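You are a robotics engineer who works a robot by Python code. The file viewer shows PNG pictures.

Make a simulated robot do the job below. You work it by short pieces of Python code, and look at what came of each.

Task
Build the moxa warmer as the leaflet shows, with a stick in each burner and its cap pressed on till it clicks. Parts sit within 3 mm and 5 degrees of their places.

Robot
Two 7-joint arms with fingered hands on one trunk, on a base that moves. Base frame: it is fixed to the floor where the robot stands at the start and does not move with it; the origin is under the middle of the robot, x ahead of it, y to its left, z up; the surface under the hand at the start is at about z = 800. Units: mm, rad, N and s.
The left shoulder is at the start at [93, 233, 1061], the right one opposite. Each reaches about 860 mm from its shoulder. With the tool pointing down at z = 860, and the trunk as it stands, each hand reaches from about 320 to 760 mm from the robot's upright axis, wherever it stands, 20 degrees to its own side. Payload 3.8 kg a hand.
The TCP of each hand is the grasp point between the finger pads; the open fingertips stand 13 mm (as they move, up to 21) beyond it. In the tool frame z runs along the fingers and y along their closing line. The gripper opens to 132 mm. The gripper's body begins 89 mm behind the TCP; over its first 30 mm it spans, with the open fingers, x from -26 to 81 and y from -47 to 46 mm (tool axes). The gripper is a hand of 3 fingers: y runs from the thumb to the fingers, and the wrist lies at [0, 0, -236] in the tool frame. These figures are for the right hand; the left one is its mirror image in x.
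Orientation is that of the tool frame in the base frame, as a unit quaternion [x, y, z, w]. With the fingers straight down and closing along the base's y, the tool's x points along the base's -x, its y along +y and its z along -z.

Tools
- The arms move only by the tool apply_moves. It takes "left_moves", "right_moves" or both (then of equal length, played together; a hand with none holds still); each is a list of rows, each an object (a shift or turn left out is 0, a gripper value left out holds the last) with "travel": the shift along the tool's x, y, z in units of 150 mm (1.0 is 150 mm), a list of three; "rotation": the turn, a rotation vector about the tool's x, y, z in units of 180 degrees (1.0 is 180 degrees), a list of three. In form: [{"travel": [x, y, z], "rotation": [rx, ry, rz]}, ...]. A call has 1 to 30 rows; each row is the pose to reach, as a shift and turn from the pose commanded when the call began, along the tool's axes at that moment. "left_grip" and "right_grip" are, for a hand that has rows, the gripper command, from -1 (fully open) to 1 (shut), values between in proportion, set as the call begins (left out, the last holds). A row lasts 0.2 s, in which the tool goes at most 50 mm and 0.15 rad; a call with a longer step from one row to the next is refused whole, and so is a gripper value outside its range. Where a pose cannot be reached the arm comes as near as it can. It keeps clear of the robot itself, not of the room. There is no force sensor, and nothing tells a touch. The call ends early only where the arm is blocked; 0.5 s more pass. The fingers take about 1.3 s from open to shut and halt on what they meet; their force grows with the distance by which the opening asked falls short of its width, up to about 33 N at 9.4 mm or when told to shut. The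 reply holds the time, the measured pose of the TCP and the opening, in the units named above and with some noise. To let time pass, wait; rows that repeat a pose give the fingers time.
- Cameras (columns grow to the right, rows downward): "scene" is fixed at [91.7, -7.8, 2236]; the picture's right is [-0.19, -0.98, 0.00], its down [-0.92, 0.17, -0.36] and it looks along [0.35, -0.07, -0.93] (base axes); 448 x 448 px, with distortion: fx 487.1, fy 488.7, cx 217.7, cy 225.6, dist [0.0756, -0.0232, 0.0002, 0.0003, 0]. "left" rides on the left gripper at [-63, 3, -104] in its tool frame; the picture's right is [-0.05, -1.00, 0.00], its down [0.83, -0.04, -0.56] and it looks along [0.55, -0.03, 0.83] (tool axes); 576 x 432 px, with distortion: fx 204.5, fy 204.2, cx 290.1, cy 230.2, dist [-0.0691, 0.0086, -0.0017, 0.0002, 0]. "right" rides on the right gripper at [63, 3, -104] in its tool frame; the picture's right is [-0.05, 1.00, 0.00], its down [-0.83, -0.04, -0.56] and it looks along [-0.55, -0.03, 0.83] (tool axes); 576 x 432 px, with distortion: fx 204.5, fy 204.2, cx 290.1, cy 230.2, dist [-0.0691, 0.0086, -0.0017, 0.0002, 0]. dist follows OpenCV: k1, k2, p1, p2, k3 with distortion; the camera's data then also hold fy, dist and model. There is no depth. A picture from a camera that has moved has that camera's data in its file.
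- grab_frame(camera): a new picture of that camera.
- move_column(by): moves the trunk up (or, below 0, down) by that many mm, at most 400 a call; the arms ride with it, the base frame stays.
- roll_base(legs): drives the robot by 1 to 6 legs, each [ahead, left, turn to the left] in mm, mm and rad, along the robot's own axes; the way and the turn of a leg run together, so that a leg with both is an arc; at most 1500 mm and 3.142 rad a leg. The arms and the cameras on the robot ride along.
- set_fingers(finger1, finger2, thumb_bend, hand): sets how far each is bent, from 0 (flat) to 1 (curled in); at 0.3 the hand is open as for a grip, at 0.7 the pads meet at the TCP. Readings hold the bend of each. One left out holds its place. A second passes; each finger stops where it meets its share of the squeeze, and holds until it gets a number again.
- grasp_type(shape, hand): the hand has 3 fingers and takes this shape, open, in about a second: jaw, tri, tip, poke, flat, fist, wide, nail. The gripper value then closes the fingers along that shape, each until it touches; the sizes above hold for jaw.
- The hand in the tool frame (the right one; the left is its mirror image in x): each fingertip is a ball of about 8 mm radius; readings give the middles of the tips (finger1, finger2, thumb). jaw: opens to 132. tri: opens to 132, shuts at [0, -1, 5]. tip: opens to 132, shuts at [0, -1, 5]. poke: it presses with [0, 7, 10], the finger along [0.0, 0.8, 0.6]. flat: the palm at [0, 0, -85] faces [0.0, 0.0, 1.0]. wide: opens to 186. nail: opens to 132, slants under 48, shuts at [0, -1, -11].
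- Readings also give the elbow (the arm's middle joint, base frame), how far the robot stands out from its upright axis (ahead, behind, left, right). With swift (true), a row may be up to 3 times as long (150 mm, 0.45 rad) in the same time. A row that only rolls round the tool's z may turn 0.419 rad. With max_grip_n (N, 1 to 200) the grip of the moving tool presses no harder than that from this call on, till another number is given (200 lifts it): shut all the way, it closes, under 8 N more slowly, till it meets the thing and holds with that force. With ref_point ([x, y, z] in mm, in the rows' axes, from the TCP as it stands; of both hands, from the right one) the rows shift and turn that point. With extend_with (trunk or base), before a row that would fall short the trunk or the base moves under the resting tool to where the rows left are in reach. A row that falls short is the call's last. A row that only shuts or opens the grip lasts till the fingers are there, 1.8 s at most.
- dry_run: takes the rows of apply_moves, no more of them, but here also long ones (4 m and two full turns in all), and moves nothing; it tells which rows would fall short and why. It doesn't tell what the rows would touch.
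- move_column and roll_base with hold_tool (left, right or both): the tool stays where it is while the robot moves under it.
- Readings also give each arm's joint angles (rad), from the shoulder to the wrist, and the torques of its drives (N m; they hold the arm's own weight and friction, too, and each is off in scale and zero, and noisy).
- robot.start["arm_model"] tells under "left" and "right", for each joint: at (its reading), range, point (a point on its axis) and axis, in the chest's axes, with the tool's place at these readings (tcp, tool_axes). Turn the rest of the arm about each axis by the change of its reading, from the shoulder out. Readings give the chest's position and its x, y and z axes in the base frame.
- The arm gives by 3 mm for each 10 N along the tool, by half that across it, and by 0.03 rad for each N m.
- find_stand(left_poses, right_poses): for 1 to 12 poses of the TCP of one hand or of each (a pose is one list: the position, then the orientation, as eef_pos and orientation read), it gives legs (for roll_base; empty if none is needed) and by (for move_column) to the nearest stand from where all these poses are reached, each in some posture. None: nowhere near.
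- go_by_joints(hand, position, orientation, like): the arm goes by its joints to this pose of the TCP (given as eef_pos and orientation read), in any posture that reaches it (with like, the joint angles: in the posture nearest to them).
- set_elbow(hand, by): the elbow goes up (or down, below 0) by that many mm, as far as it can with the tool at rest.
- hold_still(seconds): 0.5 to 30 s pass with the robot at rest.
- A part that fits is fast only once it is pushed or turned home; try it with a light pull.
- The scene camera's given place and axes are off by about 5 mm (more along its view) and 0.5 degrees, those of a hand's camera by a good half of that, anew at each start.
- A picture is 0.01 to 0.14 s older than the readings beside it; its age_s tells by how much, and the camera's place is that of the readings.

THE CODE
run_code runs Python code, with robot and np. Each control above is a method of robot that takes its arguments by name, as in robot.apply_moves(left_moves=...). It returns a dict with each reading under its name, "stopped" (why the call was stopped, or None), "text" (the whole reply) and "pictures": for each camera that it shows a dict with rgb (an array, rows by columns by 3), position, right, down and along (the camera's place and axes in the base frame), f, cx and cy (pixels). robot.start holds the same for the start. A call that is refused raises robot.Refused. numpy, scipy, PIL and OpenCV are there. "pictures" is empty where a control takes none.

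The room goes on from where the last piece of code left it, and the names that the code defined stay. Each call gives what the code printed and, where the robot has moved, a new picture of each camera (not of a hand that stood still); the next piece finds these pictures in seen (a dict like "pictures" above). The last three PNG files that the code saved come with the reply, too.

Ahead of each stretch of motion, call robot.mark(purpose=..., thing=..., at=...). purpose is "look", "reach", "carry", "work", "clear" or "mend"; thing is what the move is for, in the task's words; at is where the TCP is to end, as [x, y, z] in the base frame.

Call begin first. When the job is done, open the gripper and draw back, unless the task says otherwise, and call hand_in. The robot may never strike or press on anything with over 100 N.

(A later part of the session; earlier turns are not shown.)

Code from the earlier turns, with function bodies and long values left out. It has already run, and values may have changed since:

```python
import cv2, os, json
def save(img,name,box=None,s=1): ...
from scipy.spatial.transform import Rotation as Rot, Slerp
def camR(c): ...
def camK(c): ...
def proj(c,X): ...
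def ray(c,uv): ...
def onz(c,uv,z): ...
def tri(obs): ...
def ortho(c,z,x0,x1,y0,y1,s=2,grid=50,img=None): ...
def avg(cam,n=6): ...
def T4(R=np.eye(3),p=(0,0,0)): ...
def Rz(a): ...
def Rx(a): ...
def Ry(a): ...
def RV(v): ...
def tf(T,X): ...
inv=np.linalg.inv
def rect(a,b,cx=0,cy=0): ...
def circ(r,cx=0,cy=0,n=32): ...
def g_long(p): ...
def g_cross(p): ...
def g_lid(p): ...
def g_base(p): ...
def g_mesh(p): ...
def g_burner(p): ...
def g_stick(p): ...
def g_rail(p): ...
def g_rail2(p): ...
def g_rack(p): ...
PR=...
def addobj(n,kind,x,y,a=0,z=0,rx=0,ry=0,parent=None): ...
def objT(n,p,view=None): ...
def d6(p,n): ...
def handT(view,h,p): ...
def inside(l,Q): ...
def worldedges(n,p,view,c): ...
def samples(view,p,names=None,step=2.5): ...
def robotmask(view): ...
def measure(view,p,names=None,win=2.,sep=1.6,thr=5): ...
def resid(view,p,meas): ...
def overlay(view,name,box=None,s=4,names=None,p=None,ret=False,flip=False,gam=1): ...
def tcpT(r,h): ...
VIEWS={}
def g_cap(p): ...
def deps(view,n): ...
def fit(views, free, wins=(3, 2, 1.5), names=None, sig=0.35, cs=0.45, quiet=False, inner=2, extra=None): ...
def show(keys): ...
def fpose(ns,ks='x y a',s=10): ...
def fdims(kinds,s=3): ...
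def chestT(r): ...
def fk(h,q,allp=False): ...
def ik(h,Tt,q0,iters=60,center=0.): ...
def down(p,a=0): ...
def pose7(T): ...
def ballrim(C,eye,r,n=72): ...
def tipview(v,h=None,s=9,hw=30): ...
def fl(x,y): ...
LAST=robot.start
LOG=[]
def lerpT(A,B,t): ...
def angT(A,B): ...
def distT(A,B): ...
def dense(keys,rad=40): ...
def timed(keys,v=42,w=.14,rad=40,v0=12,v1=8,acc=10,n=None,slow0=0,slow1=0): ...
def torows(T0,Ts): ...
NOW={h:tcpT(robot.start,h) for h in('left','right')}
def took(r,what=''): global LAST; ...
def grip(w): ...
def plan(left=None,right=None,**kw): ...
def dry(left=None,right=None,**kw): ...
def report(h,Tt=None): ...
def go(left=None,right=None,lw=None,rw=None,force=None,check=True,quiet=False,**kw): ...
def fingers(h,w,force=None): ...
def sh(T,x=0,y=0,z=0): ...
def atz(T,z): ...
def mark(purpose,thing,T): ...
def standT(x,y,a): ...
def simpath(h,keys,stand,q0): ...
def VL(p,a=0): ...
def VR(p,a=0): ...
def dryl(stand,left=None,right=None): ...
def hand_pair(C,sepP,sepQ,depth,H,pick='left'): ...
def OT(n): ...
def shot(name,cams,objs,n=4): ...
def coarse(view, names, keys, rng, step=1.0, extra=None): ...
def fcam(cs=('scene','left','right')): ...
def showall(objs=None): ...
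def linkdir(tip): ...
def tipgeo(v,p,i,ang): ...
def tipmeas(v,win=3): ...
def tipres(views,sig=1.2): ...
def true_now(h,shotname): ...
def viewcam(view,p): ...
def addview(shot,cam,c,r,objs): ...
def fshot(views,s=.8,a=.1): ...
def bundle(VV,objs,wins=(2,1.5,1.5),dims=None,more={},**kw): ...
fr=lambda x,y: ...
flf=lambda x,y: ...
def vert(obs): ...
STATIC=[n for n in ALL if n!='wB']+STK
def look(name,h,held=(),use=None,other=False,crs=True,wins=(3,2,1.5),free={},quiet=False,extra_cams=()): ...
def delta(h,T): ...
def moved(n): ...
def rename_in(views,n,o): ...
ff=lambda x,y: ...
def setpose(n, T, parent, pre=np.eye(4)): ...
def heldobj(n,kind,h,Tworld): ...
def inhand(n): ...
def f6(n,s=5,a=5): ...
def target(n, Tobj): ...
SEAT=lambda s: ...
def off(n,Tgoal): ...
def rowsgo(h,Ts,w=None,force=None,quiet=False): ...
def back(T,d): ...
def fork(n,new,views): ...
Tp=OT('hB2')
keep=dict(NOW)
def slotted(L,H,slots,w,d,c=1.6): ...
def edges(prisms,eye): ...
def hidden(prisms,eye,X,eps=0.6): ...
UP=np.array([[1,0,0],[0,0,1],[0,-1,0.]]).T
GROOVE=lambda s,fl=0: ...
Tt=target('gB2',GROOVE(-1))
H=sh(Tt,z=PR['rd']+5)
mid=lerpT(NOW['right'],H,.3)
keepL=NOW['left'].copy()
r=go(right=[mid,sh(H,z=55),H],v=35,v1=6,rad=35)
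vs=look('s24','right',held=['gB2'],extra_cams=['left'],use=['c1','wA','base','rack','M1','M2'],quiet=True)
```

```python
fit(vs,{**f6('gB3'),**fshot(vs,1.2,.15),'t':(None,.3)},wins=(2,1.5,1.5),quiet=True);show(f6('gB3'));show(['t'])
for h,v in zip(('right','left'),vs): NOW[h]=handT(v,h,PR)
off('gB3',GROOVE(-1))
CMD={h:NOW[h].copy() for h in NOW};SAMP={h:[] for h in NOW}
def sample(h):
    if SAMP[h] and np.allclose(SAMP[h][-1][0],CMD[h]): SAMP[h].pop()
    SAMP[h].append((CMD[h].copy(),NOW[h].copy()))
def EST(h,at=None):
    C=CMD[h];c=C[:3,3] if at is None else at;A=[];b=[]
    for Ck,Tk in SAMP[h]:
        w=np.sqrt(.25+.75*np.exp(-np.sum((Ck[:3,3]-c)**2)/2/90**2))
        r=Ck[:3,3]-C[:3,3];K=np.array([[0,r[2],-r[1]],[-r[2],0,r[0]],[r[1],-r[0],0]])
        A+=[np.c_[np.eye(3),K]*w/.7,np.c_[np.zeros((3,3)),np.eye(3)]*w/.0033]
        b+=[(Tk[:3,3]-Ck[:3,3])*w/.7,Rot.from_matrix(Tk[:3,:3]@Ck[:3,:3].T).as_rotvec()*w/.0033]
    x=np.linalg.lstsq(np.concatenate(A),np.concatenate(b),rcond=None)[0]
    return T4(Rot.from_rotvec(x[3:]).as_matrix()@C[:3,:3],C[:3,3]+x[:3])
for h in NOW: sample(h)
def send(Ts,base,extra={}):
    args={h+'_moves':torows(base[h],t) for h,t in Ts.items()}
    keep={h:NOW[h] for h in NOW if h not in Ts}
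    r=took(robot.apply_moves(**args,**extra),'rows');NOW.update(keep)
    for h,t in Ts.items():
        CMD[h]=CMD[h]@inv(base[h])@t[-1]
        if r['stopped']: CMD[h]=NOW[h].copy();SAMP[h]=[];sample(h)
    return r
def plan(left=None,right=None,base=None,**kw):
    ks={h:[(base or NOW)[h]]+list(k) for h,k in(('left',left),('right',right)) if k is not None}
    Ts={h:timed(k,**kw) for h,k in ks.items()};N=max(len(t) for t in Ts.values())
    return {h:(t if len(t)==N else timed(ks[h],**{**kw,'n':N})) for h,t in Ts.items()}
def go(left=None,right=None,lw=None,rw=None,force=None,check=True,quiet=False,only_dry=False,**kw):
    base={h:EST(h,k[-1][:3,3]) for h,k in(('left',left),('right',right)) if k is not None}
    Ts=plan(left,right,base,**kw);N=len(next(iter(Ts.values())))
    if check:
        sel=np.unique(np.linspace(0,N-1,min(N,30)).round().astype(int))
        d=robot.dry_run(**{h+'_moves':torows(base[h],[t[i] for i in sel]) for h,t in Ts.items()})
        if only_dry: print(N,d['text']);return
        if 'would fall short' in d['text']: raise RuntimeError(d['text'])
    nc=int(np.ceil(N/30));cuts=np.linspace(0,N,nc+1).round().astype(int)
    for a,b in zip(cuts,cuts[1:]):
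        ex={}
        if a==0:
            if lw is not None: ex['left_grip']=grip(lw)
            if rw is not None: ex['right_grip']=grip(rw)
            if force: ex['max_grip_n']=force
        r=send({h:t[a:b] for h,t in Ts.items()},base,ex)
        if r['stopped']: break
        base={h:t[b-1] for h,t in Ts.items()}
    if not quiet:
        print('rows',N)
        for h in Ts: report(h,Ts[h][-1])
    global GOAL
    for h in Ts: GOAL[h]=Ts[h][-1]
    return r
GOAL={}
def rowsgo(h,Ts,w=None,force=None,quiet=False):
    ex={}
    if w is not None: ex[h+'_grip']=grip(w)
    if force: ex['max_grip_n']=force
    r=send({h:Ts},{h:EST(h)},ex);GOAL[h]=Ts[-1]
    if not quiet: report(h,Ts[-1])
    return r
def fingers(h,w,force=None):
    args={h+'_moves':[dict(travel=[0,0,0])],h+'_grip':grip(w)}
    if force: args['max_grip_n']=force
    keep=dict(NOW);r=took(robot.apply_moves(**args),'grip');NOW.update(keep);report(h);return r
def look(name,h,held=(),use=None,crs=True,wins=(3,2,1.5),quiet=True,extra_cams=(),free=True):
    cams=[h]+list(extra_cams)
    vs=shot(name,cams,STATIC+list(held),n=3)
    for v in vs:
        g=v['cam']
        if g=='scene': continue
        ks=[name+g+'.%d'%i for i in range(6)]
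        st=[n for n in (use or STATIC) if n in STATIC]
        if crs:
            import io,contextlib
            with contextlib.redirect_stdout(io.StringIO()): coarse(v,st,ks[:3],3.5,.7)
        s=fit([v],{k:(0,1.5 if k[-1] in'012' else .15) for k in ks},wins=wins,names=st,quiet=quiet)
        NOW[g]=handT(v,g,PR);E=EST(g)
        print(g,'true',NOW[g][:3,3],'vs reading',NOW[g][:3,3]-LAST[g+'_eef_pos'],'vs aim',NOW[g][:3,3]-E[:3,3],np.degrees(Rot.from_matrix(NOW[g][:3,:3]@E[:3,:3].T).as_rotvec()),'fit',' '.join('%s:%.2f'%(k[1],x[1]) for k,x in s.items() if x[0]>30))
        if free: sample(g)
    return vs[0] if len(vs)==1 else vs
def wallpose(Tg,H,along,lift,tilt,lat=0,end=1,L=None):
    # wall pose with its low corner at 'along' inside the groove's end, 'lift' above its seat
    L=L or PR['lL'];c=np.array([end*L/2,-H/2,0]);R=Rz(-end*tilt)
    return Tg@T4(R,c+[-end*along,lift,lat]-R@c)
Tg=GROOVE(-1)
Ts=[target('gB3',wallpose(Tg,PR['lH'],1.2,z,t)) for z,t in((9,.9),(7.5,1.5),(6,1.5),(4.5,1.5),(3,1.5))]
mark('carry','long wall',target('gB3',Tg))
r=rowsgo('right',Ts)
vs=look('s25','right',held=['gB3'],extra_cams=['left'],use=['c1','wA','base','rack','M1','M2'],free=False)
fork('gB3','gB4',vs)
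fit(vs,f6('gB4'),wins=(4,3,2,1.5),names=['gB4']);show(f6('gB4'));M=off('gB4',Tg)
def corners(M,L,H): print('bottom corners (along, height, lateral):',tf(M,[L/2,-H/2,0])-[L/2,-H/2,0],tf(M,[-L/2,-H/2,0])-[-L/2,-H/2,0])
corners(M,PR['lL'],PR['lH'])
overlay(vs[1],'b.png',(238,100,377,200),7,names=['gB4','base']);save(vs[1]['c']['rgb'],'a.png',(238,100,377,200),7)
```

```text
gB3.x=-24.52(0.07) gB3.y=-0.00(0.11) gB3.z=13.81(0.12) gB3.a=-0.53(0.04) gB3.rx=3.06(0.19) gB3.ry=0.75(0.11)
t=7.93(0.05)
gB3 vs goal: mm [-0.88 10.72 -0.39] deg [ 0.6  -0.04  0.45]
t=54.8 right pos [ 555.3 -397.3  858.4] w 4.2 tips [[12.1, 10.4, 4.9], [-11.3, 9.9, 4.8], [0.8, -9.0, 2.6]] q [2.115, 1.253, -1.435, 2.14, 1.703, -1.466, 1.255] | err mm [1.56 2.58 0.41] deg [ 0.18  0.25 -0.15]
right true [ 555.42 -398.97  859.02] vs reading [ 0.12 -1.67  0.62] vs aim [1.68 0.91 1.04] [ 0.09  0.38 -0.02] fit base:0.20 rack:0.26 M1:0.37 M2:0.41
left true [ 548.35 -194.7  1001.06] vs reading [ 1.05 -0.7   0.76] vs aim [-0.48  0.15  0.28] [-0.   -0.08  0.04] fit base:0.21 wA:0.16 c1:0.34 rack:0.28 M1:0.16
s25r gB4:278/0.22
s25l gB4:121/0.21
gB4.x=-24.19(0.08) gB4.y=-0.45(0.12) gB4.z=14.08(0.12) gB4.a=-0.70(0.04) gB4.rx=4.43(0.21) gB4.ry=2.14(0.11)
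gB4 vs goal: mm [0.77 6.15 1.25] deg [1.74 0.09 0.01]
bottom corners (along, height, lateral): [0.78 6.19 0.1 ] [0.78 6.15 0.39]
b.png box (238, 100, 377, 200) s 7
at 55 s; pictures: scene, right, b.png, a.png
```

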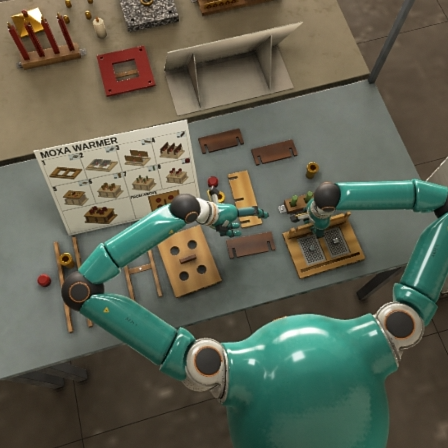

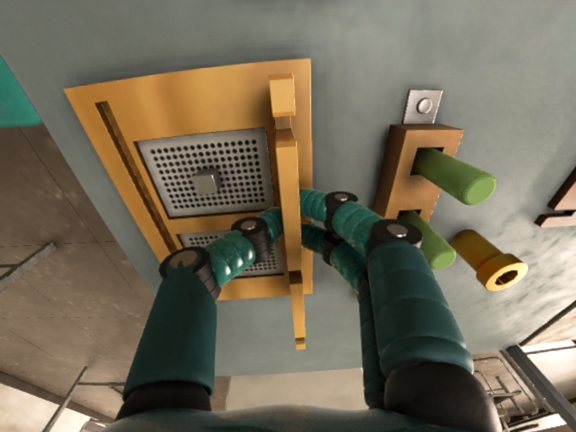

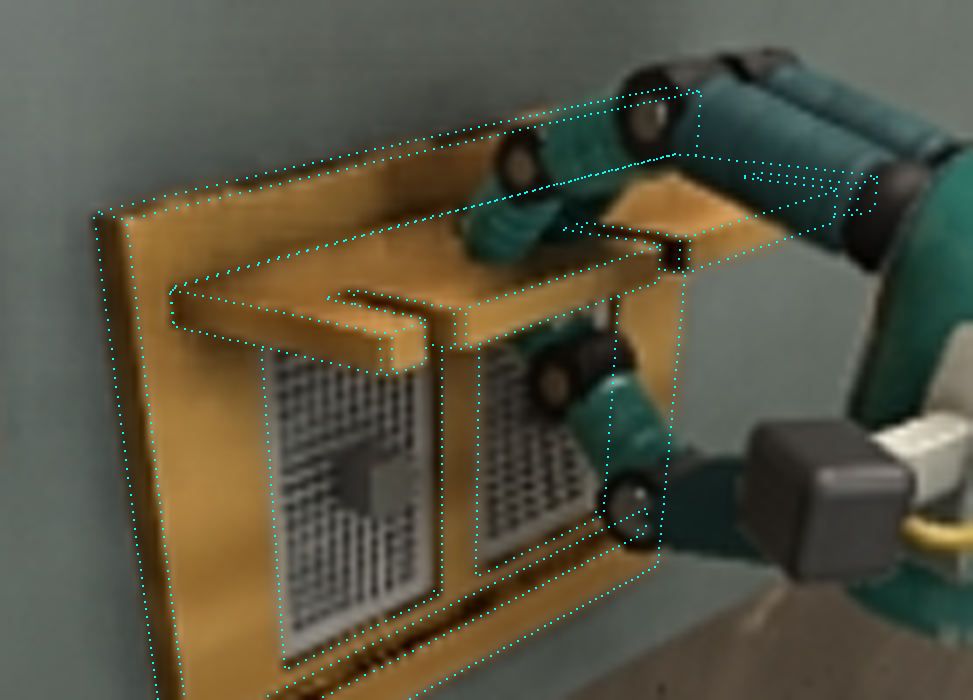

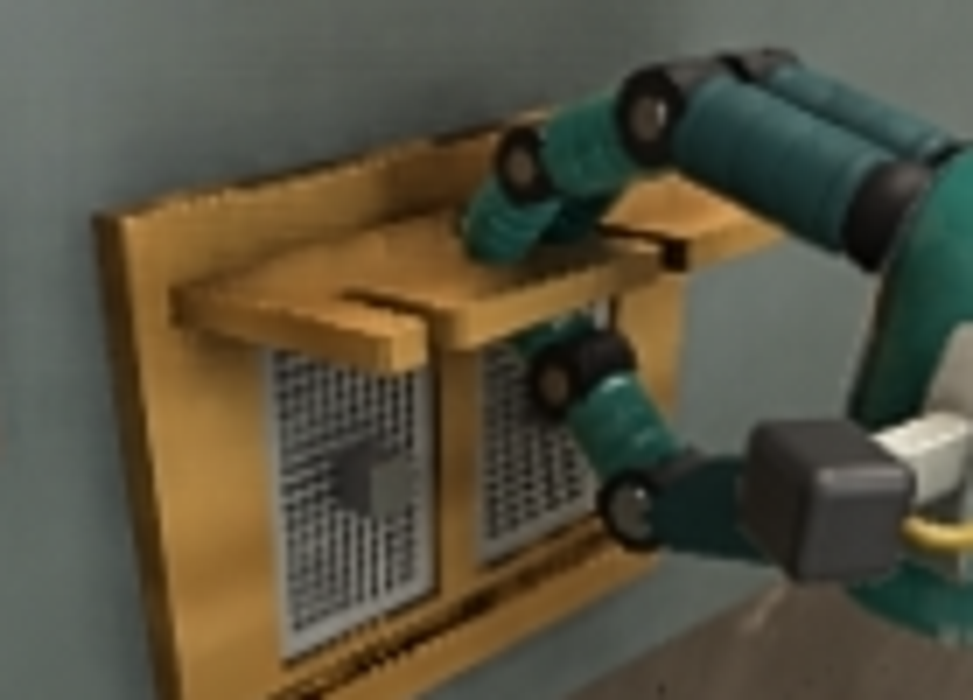

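```python
keep=NOW['right'].copy();NOW['right']=sh(keep,z=-.6);sample('right');NOW['right']=keep
def wp(Tg,along,lift,lat,lean=0,tilt=0,H=None):
    H=H or PR['lH'];c=np.array([0,-H/2,0]);R=Rx(lean)@Rz(tilt);return Tg@T4(R,c+[along,lift,lat]-R@c)
Ts=[target('gB4',wp(Tg,a,z,l,le)) for a,z,l,le in((.3,5.3,-.1,1),(-.2,5,-.3,.5),(-.7,4.5,-.3,0),(-.2,3.5,-.1,0),(0,2.5,0,0))]
r=rowsgo('right',Ts)
vs=look('s26','right',held=['gB4'],extra_cams=['left'],use=['c1','wA','base','rack','M1','M2'],free=False)
fork('gB4','gB5',vs)
fit(vs,f6('gB5'),wins=(5,4,3,2,1.5),names=['gB5']);show(f6('gB5'));M=off('gB5',Tg);corners(M,PR['lL'],PR['lH'])
save(np.concatenate([overlay(vs[1],'',(238,100,377,170),7,names=['gB5','base'],ret=True),overlay(vs[1],'',(238,100,377,170),7,names=[],ret=True)],0),'a.png')
```

```text
t=56.1 right pos [ 554.1 -398.1  858.8] w 4.2 tips [[12.4, 9.4, 4.5], [-11.3, 9.9, 4.8], [0.8, -9.0, 2.6]] q [2.114, 1.262, -1.433, 2.171, 1.672, -1.457, 1.281] | err mm [0.2  1.81 3.44] deg [-0.08 -0.11 -0.09]
right true [ 554.07 -399.43  858.7 ] vs reading [-0.03 -1.33 -0.1 ] vs aim [0.17 0.48 3.33] [-0.09 -0.09 -0.  ] fit base:0.17 rack:0.43 M1:0.47 M2:0.36
left true [ 548.09 -194.67 1001.14] vs reading [ 1.09 -0.67  0.84] vs aim [-0.75  0.19  0.36] [-0.   -0.08  0.02] fit base:0.22 wA:0.16 c1:0.33 rack:0.30 M1:0.15
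s26r gB5:277/0.26
s26l gB5:116/0.20
gB5.x=-24.18(0.08) gB5.y=-0.53(0.13) gB5.z=13.97(0.12) gB5.a=-0.69(0.04) gB5.rx=4.56(0.22) gB5.ry=2.29(0.11)
gB5 vs goal: mm [0.45 5.98 0.15] deg [ 0.06 -0.01  0.06]
bottom corners (along, height, lateral): [0.49 6.07 0.13] [0.49 5.88 0.1 ]
at 56 s; pictures: scene, a.png
```

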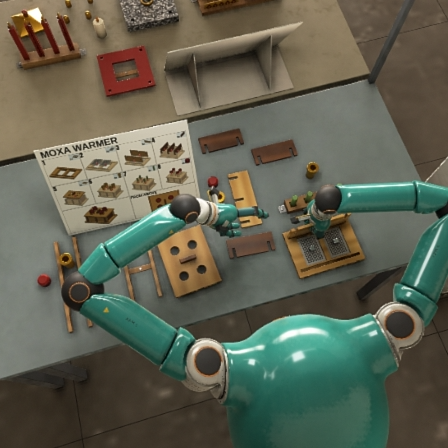

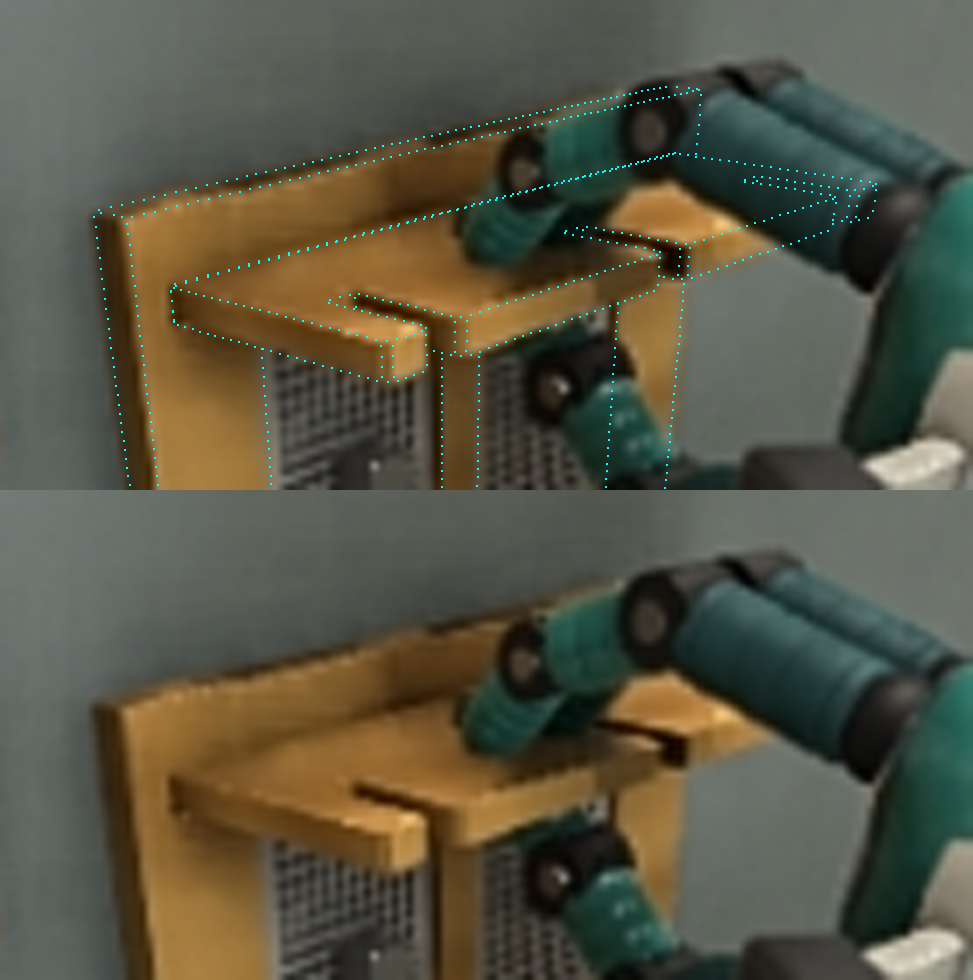

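```python
c=avg('left',16)
def crop(img,box,s,gain=1.6,interp=cv2.INTER_CUBIC): 
    return np.clip(cv2.resize(img[box[1]:box[3],box[0]:box[2]].astype(np.float32),None,fx=s,fy=s,interpolation=interp)*gain,0,255).astype(np.uint8)
box=(254,122,310,154)
ims=[crop(VIEWS['s23l']['c']['rgb'],box,11),crop(VIEWS['s24l']['c']['rgb'],box,11),crop(VIEWS['s25l']['c']['rgb'],box,11),crop(c['rgb'],box,11)]
save(np.concatenate([np.concatenate(ims[:2],1),np.concatenate(ims[2:],1)],0),'a.png')
cr=avg('right',12)
save(np.concatenate([crop(VIEWS['s24r']['c']['rgb'],(240,50,340,360),3,1.3),crop(VIEWS['s25r']['c']['rgb'],(240,50,340,360),3,1.3),crop(cr['rgb'],(240,50,340,360),3,1.3)],1),'b.png')
for w,r in LOG[-3:]: print(r['right_joint torques'])
```

```text
[10.08, 5.93, 4.87, -1.45, -0.11, 0.04, -0.06]
[9.34, 5.81, 4.53, -2.54, -0.18, -0.12, -0.04]
[7.93, 4.0, 3.65, -2.52, -0.2, -0.16, -0.07]
at 56 s; pictures: a.png, b.png
```

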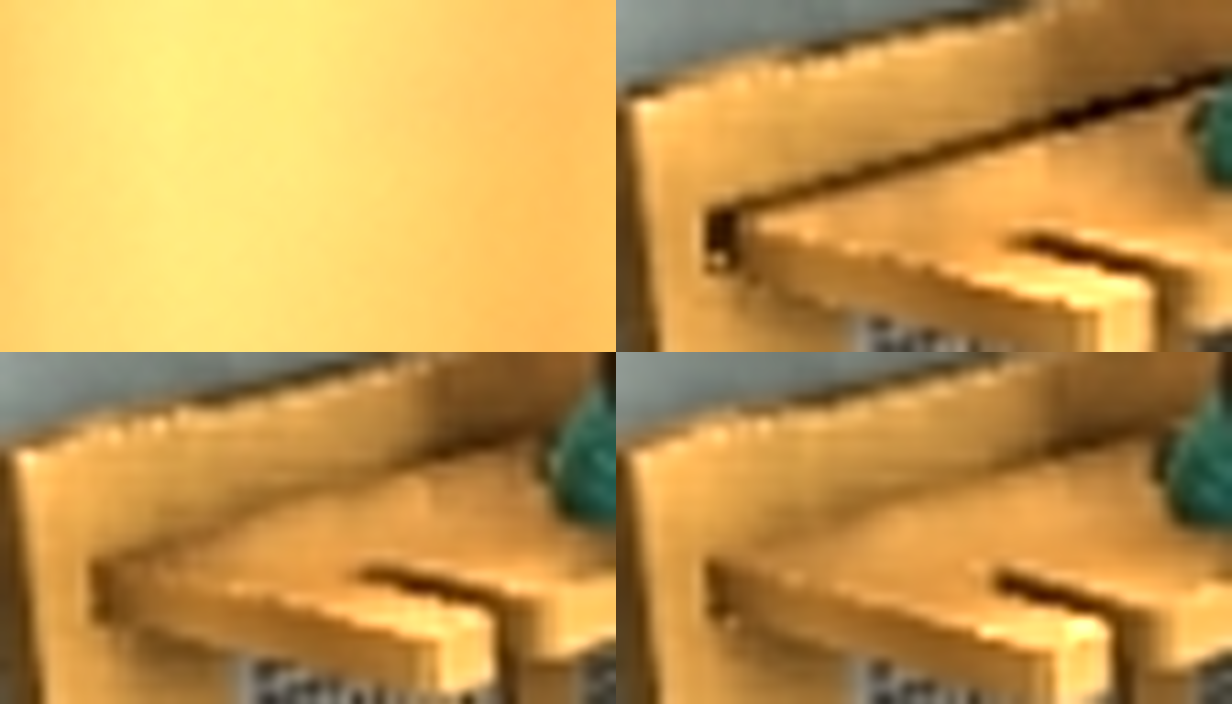

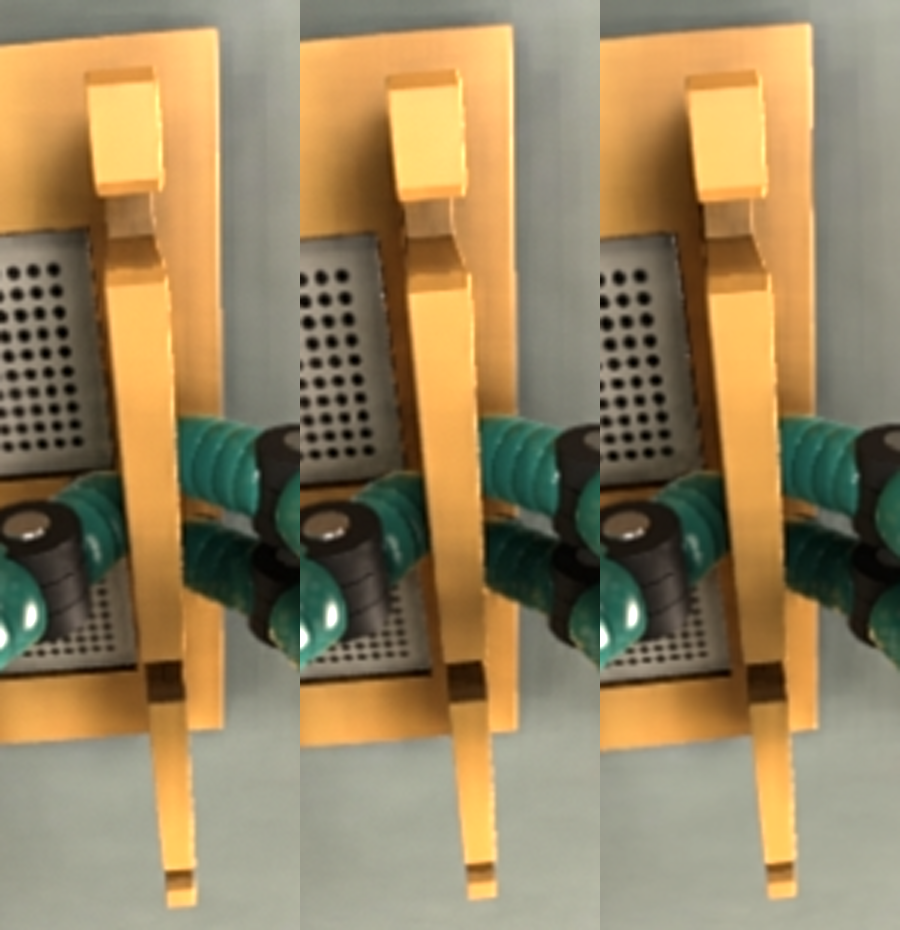

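```python
Ts=[target('gB5',wp(Tg,a,z,l)) for a,z,l in((0,7,-.3),(0,6.6,-.8),(.5,5.6,-.8),(-.7,5.3,-1.3),(.5,5.1,-.3),(-.6,4.9,-.8),(0,4,-.6),(0,3,-.5))]
r=rowsgo('right',Ts)
vs=look('s27','right',held=['gB5'],extra_cams=['left'],use=['c1','wA','base','rack','M1','M2'],free=False)
fork('gB5','gB6',vs)
fit(vs,f6('gB6'),wins=(5,4,3,2,1.5),names=['gB6']);show(f6('gB6'));M=off('gB6',Tg);corners(M,PR['lL'],PR['lH'])
save(np.concatenate([crop(VIEWS['s26l']['c']['rgb'],box,11),crop(vs[1]['c']['rgb'],box,11)],1),'a.png')
```

```text
t=57.8 right pos [ 553.6 -398.2  858.7] w 4.2 tips [[12.4, 9.4, 4.5], [-11.3, 9.9, 4.8], [0.8, -9.0, 2.6]] q [2.112, 1.262, -1.431, 2.173, 1.67, -1.459, 1.286] | err mm [0.14 1.74 3.  ] deg [ 0.13  0.13 -0.02]
right true [ 553.51 -399.29  858.67] vs reading [-0.09 -1.09 -0.03] vs aim [0.04 0.65 2.97] [-0.07  0.05  0.01] fit base:0.18 rack:0.28 M1:0.47 M2:0.45
left true [ 548.23 -194.88 1001.19] vs reading [-0.37  0.72  0.99] vs aim [-0.61 -0.03  0.41] [ 0.01 -0.09  0.02] fit base:0.21 wA:0.17 c1:0.34 rack:0.27 M1:0.28
s27r gB6:274/0.25
s27l gB6:119/0.16
gB6.x=-24.25(0.08) gB6.y=-0.19(0.12) gB6.z=14.06(0.12) gB6.a=-0.80(0.04) gB6.rx=3.55(0.20) gB6.ry=2.39(0.11)
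gB6 vs goal: mm [ 0.54  5.94 -0.05] deg [-0.95  0.15  0.03]
bottom corners (along, height, lateral): [0.56 5.99 0.24] [0.56 5.91 0.75]
at 58 s; pictures: scene, a.png
```

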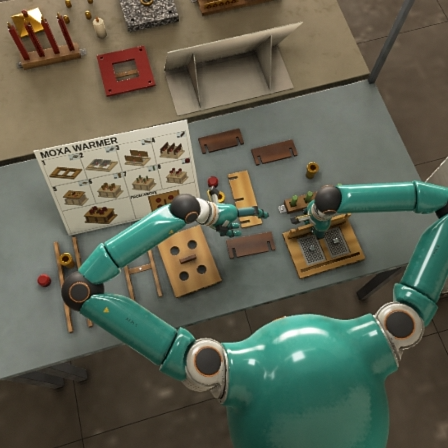

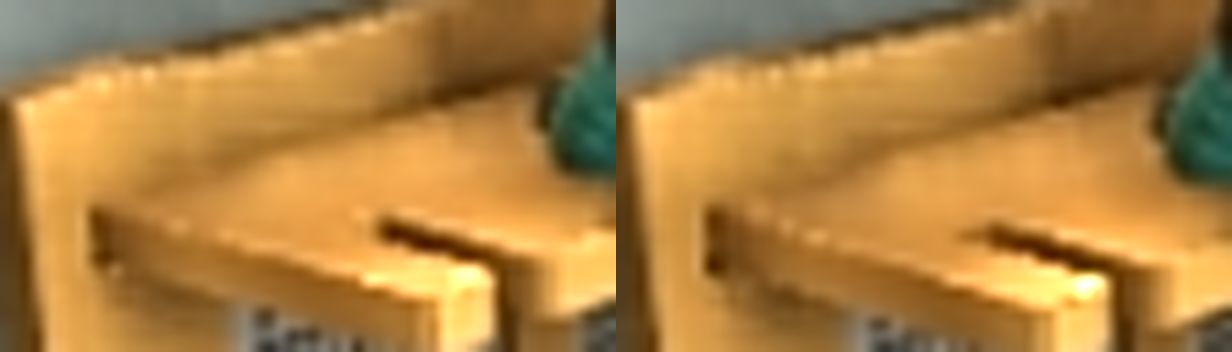

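```python
mark('mend','long wall',target('gB6',Tg))
Ts=[target('gB6',wp(Tg,a,z,l)) for a,z,l in((0,6.5,0),(0,8,-.3))]
r=rowsgo('right',Ts)
vs=look('s28','right',held=['gB6'],extra_cams=['left'],use=['c1','wA','base','rack','M1','M2'])
fork('gB6','gB7',vs)
fit(vs,f6('gB7'),wins=(5,4,3,2,1.5),names=['gB7']);show(f6('gB7'));M=off('gB7',Tg);corners(M,PR['lL'],PR['lH'])
vs[1]['c']=avg('left',12)
save(np.concatenate([overlay(vs[1],'',(250,105,345,165),10,names=['gB7','base'],ret=True),overlay(vs[1],'',(250,105,345,165),10,names=[],ret=True)],0),'a.png')
```

```text
t=58.6 right pos [ 553.8 -397.1  860.7] w 3.9 tips [[12.4, 9.4, 4.5], [-11.3, 9.9, 4.8], [0.8, -9.0, 2.6]] q [2.115, 1.253, -1.428, 2.154, 1.693, -1.471, 1.271] | err mm [ 0.2   2.72 -0.02] deg [0.04 0.18 0.09]
right true [ 554.18 -398.7   859.93] vs reading [ 0.38 -1.6  -0.77] vs aim [ 0.58  1.13 -0.78] [-0.09  0.12  0.15] fit base:0.19 rack:0.31 M1:0.45 M2:0.43
left true [ 548.44 -194.78 1001.14] vs reading [-0.26  0.62  0.94] vs aim [-0.39  0.07  0.36] [ 0.02 -0.06  0.03] fit base:0.21 wA:0.16 c1:0.31 rack:0.28 M1:0.16
s28r gB7:270/0.26
s28l gB7:120/0.19
gB7.x=-24.29(0.08) gB7.y=-0.47(0.13) gB7.z=14.14(0.13) gB7.a=-0.63(0.04) gB7.rx=4.01(0.21) gB7.ry=1.79(0.11)
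gB7 vs goal: mm [1.   7.15 0.16] deg [ 0.59 -0.02 -0.67]
bottom corners (along, height, lateral): [ 0.61  6.04 -0.15] [ 0.62  8.27 -0.21]
at 59 s; pictures: scene, a.png
```

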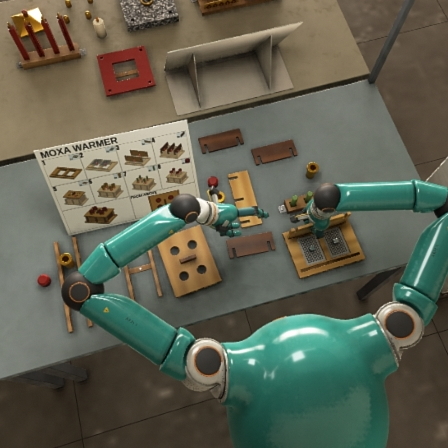

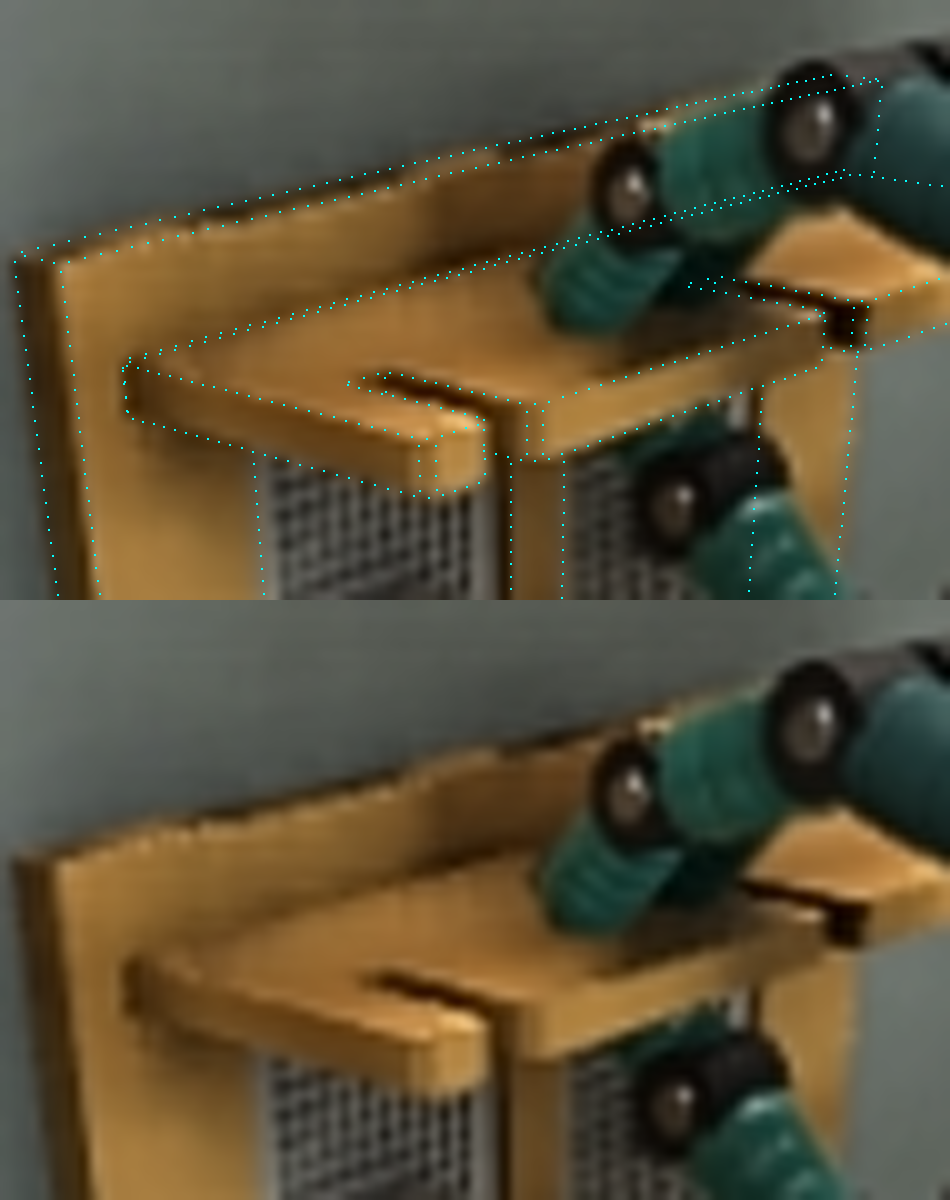

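```python
def EST(h,at=None):
    C=CMD[h];c=C[:3,3] if at is None else at;A=[];b=[];n=len(SAMP[h])
    for i,(Ck,Tk) in enumerate(SAMP[h]):
        d2=np.sum((Ck[:3,3]-c)**2)
        w=np.sqrt((.25+.75*np.exp(-d2/2/90**2))*.85**(n-1-i)+(12*np.exp(-d2/2/12**2) if i==n-1 else 0))
        r=Ck[:3,3]-C[:3,3];K=np.array([[0,r[2],-r[1]],[-r[2],0,r[0]],[r[1],-r[0],0]])
        A+=[np.c_[np.eye(3),K]*w/.7,np.c_[np.zeros((3,3)),np.eye(3)]*w/.0033]
        b+=[(Tk[:3,3]-Ck[:3,3])*w/.7,Rot.from_matrix(Tk[:3,:3]@Ck[:3,:3].T).as_rotvec()*w/.0033]
    x=np.linalg.lstsq(np.concatenate(A),np.concatenate(b),rcond=None)[0]
    return T4(Rot.from_rotvec(x[3:]).as_matrix()@C[:3,:3],C[:3,3]+x[:3])
Ts=[target('gB7',wallpose(Tg,PR['lH'],a,z,t,l)) for a,z,t,l in((.3,7.2,1,-.3),(1.4,6.8,1.3,-.3),(1.4,5.5,1.3,-.3),(1.4,4.2,1.3,-.3))]
r=rowsgo('right',Ts)
vs=look('s29','right',held=['gB7'],extra_cams=['left'],use=['c1','wA','base','rack','M1','M2'])
fork('gB7','gB8',vs)
fit(vs,f6('gB8'),wins=(4,3,2,1.5),names=['gB8']);show(f6('gB8'));M=off('gB8',Tg);corners(M,PR['lL'],PR['lH'])
save(np.concatenate([crop(VIEWS['s28l']['c']['rgb'],box,11),crop(vs[1]['c']['rgb'],box,11)],1),'a.png')
```

```text
t=59.9 right pos [ 552.  -400.3  859.6] w 3.8 tips [[12.4, 10.0, 4.5], [-11.3, 9.9, 4.8], [0.8, -9.0, 2.6]] q [2.115, 1.257, -1.431, 2.173, 1.676, -1.475, 1.288] | err mm [-1.74 -0.06  0.74] deg [ 0.   -0.21 -0.01]
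right true [ 552.58 -400.74  858.7 ] vs reading [ 0.58 -0.44 -0.9 ] vs aim [-1.15 -0.5  -0.17] [-0.16  0.09 -0.02] fit base:0.23 rack:0.25 M1:0.33 M2:0.41
left true [ 548.52 -194.79 1000.86] vs reading [-0.38  0.61  0.76] vs aim [ 0.07 -0.01 -0.29] [-0.02 -0.02  0.02] fit base:0.24 wA:0.16 c1:0.29 rack:0.29 M1:0.17
s29r gB8:279/0.27
s29l gB8:130/0.31
gB8.x=-24.43(0.07) gB8.y=-0.41(0.14) gB8.z=13.61(0.13) gB8.a=-0.59(0.04) gB8.rx=3.64(0.23) gB8.ry=0.93(0.11)
gB8 vs goal: mm [-1.14  6.79 -1.5 ] deg [-0.27 -0.04 -2.31]
bottom corners (along, height, lateral): [-2.55  2.99 -1.27] [-2.39 10.65 -1.42]
at 60 s; pictures: scene, a.png
```

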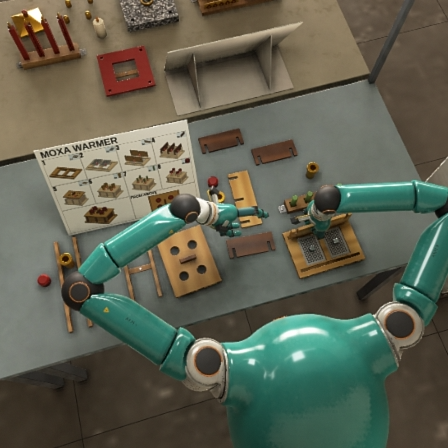

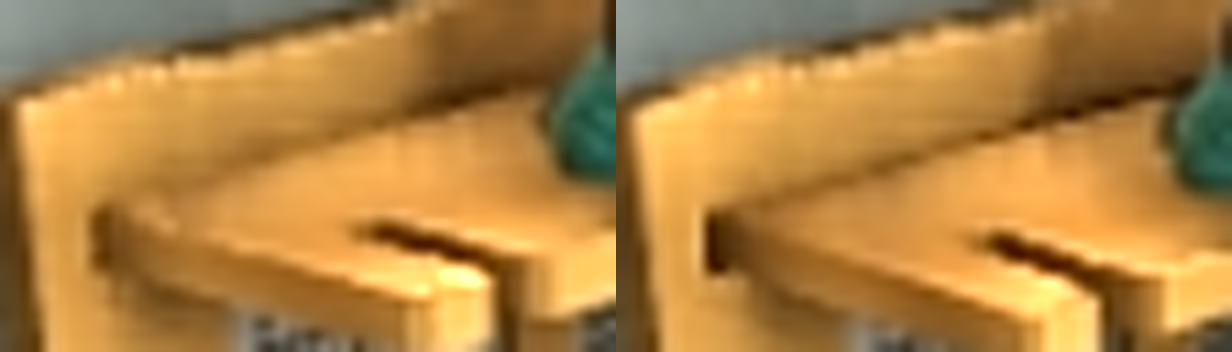

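```python
mark('carry','long wall',target('gB8',Tg))
Ts=[target('gB8',wallpose(Tg,PR['lH'],a,z,t,l)) for a,z,t,l in((1,2.6,2.1,-1.1),(-.3,2.3,1.8,-1),(-.5,2,1.3,-1),(-.5,1.8,.7,-1),(-.3,1.3,.2,-1),(0,0,0,-1),(0,-1.5,0,-1))]
r=rowsgo('right',Ts)
vs=look('s30','right',held=['gB8'],extra_cams=['left'],use=['c1','wA','base','rack','M1','M2'],free=False)
fork('gB8','gB9',vs)
fit(vs,f6('gB9'),wins=(5,4,3,2,1.5),names=['gB9']);show(f6('gB9'));M=off('gB9',Tg);corners(M,PR['lL'],PR['lH'])
save(np.concatenate([overlay(vs[1],'',(238,100,377,170),7,names=['gB9','base'],ret=True),overlay(vs[1],'',(238,100,377,170),7,names=[],ret=True)],0),'a.png')
```

```text
t=61.3 right pos [ 553.1 -398.6  854.7] w 4.3 tips [[12.1, 8.8, 5.0], [-11.3, 9.9, 4.8], [0.8, -9.0, 2.6]] q [2.084, 1.272, -1.435, 2.166, 1.672, -1.428, 1.258] | err mm [0.04 1.46 3.29] deg [ 0.22 -0.14  0.02]
right true [ 554.02 -399.76  854.67] vs reading [ 0.92 -1.16 -0.03] vs aim [0.94 0.3  3.25] [-0.1  -0.02  0.08] fit base:0.24 rack:0.27 M1:0.35 M2:0.40
left true [ 548.03 -194.71 1001.07] vs reading [-0.37  0.49  0.77] vs aim [-0.48  0.08  0.21] [ 0.02 -0.06  0.03] fit base:0.20 wA:0.16 c1:0.28 rack:0.33 M1:0.12
s30r gB9:284/0.23
s30l gB9:111/0.31
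gB9.x=-24.45(0.09) gB9.y=-0.61(0.12) gB9.z=12.71(0.13) gB9.a=-0.65(0.04) gB9.rx=4.92(0.21) gB9.ry=-0.32(0.16)
gB9 vs goal: mm [ 0.17  2.69 -0.22] deg [ 1.27  0.14 -1.35]
bottom corners (along, height, lateral): [-0.64  0.47 -1.21] [-0.58  4.95 -0.7 ]
at 61 s; pictures: scene, right, a.png
```

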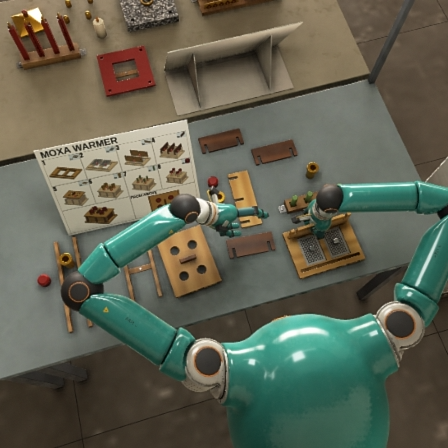

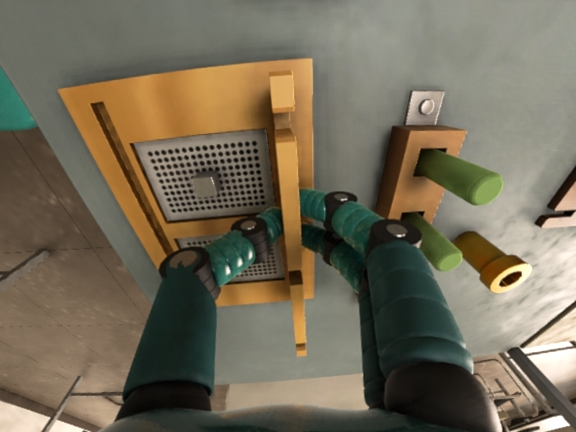

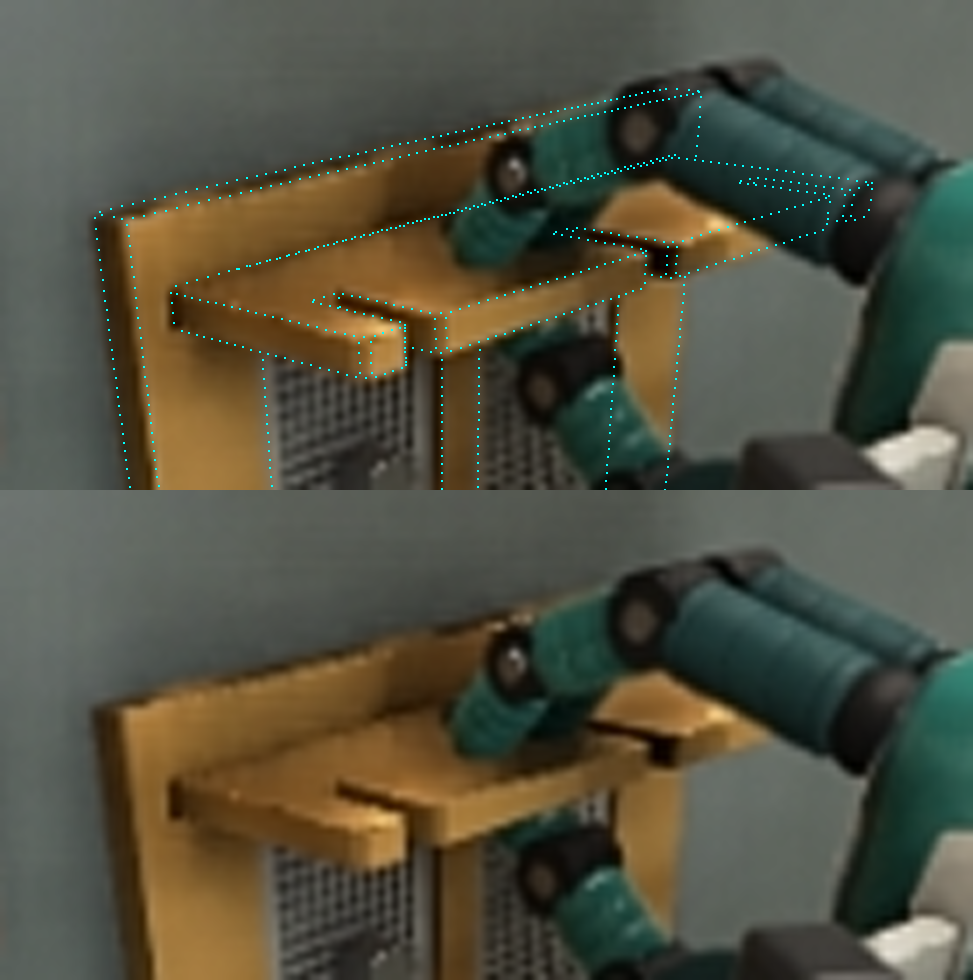

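```python
Ts=[target('gB8',wp(Tg,a,z,-1,0,t)) for a,z,t in((.5,1.5,0),(1.5,1.8,0),(2.2,1.5,.2),(1.8,.5,.2),(.8,-.8,0),(.3,-2,0))]
r=rowsgo('right',Ts)
vs=look('s31','right',held=['gB8'],extra_cams=['left'],use=['c1','wA','base','rack','M1','M2'],free=False)
fork('gB8','gB10',vs)
fit(vs,f6('gB10'),wins=(5,4,3,2,1.5),names=['gB10']);show(f6('gB10'));M=off('gB10',Tg);corners(M,PR['lL'],PR['lH'])
save(np.concatenate([overlay(vs[1],'',(238,100,377,170),7,names=['gB10','base'],ret=True),overlay(vs[1],'',(238,100,377,170),7,names=[],ret=True)],0),'a.png')
```

```text
t=62.8 right pos [ 553.4 -398.   856. ] w 4.4 tips [[12.1, 8.8, 5.0], [-11.3, 9.9, 4.8], [0.8, -9.0, 2.6]] q [2.082, 1.271, -1.431, 2.169, 1.669, -1.428, 1.262] | err mm [0.37 1.76 5.09] deg [ 0.15 -0.39  0.02]
right true [ 553.99 -398.93  854.48] vs reading [ 0.59 -0.93 -1.52] vs aim [0.96 0.83 3.57] [-0.08 -0.15  0.1 ] fit base:0.25 rack:0.21 M1:0.33 M2:0.38
left true [ 548.11 -194.65 1000.91] vs reading [ 0.21 -0.45  1.11] vs aim [-0.41  0.14  0.05] [ 0.02 -0.05  0.03] fit base:0.21 wA:0.17 c1:0.29 rack:0.30 M1:0.09
s31r gB10:283/0.22
s31l gB10:100/0.33
gB10.x=-24.40(0.10) gB10.y=-0.57(0.14) gB10.z=12.58(0.13) gB10.a=-0.51(0.04) gB10.rx=4.33(0.24) gB10.ry=-0.32(0.17)
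gB10 vs goal: mm [ 1.04  2.63 -0.1 ] deg [ 0.56  0.02 -1.33]
bottom corners (along, height, lateral): [ 0.25  0.44 -0.47] [ 0.3   4.85 -0.37]
at 63 s; pictures: scene, a.png
```

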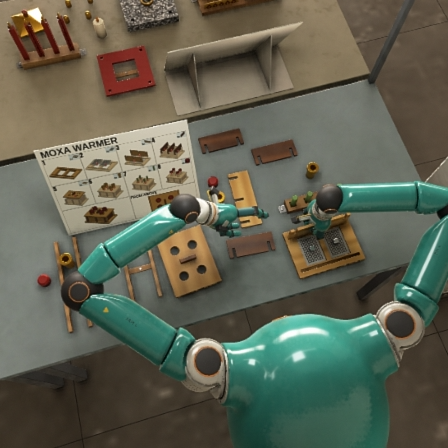

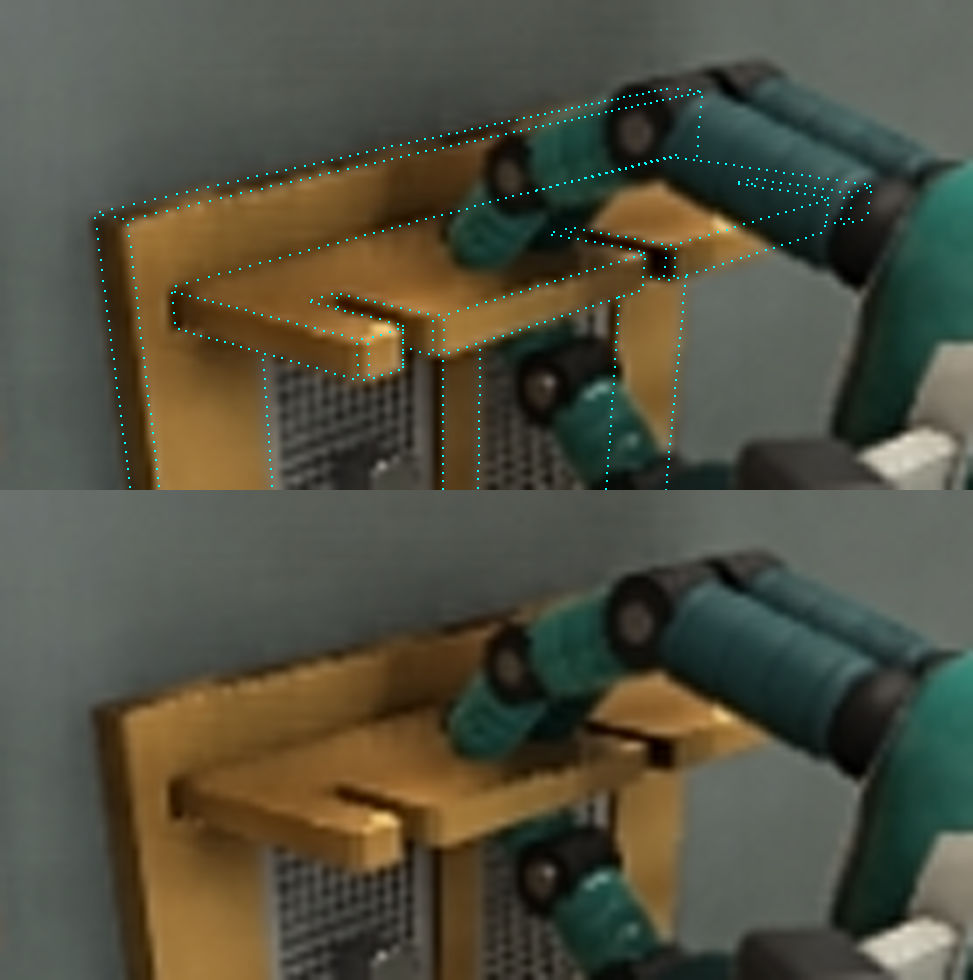

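```python
VIEWS['s31l']['c']=avg('left',16)
for k in('s24l','s25l','s26l','s27l','s28l','s29l','s30l','s31l'):
    g=VIEWS[k]['c']['rgb'].astype(float)[142:145,249:272,0].mean(0);print(k,g.round(0).astype(int))
for k in('s24','s27','s31'):
    vv=[VIEWS[k+'r'],VIEWS[k+'l']];sv={q:PR[q] for q in list(fpose(['base']))+list(fshot(vv))}
    fit(vv,{**fpose(['base']),**fshot(vv,1.5,.15)},wins=(2,1.5),quiet=True,names=['base','rack','c1','wA','c2','b2','t1','t2']);show(fpose(['base']));PR.update(sv)
v=VIEWS['s31r'];v['c']=avg('right',12)
save(np.concatenate([overlay(v,'',(250,230,350,370),6,ret=True,names=['gB10','base']),overlay(v,'',(250,230,350,370),6,ret=True,names=[])],1),'a.png')
save(avg('scene',10)['rgb'],'b.png',(275,200,375,290),9)
```

```text
s24l [ 77  76  75  62  49  53  57  79 126 140 139 140 139  54  38  41  76  90 114 122 127 134 148]
s25l [ 78  76  75  61  49  53  57  78 127 141 140 136 136  91  71  78  85  91  96 103 110 111 117]
s26l [ 78  76  76  61  48  53  58  78 127 143 141 137 137  85  66  76  82  89  97 103 113 118 116]
s27l [ 77  75  75  62  48  52  57  83 122 132 130 127 126  77  66  75  79  90  95 100 112 111 120]
s28l [ 78  75  74  62  49  54  58  79 125 139 137 134 131  88  67  76  80  91  99 110 116 113 118]
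s29l [ 79  78  79  65  50  55  60  86 130 143 142 142 143  52  51  59  69  81  87  94 103 110 118]
s30l [ 76  74  74  62  48  52  58  81 124 135 133 133 128  60  53  70  76  85  90  96 100 105 122]
s31l [ 79  77  76  65  51  54  59  78 123 136 135 135 132  65  56  69  78  90 101 103 111 114 118]
base.x=502.29(0.09) base.y=-429.53(0.11) base.a=96.44(0.04)
base.x=502.31(0.09) base.y=-429.58(0.11) base.a=96.45(0.04)
base.x=501.86(0.10) base.y=-429.55(0.11) base.a=96.53(0.04)
at 63 s; pictures: a.png, b.png
```

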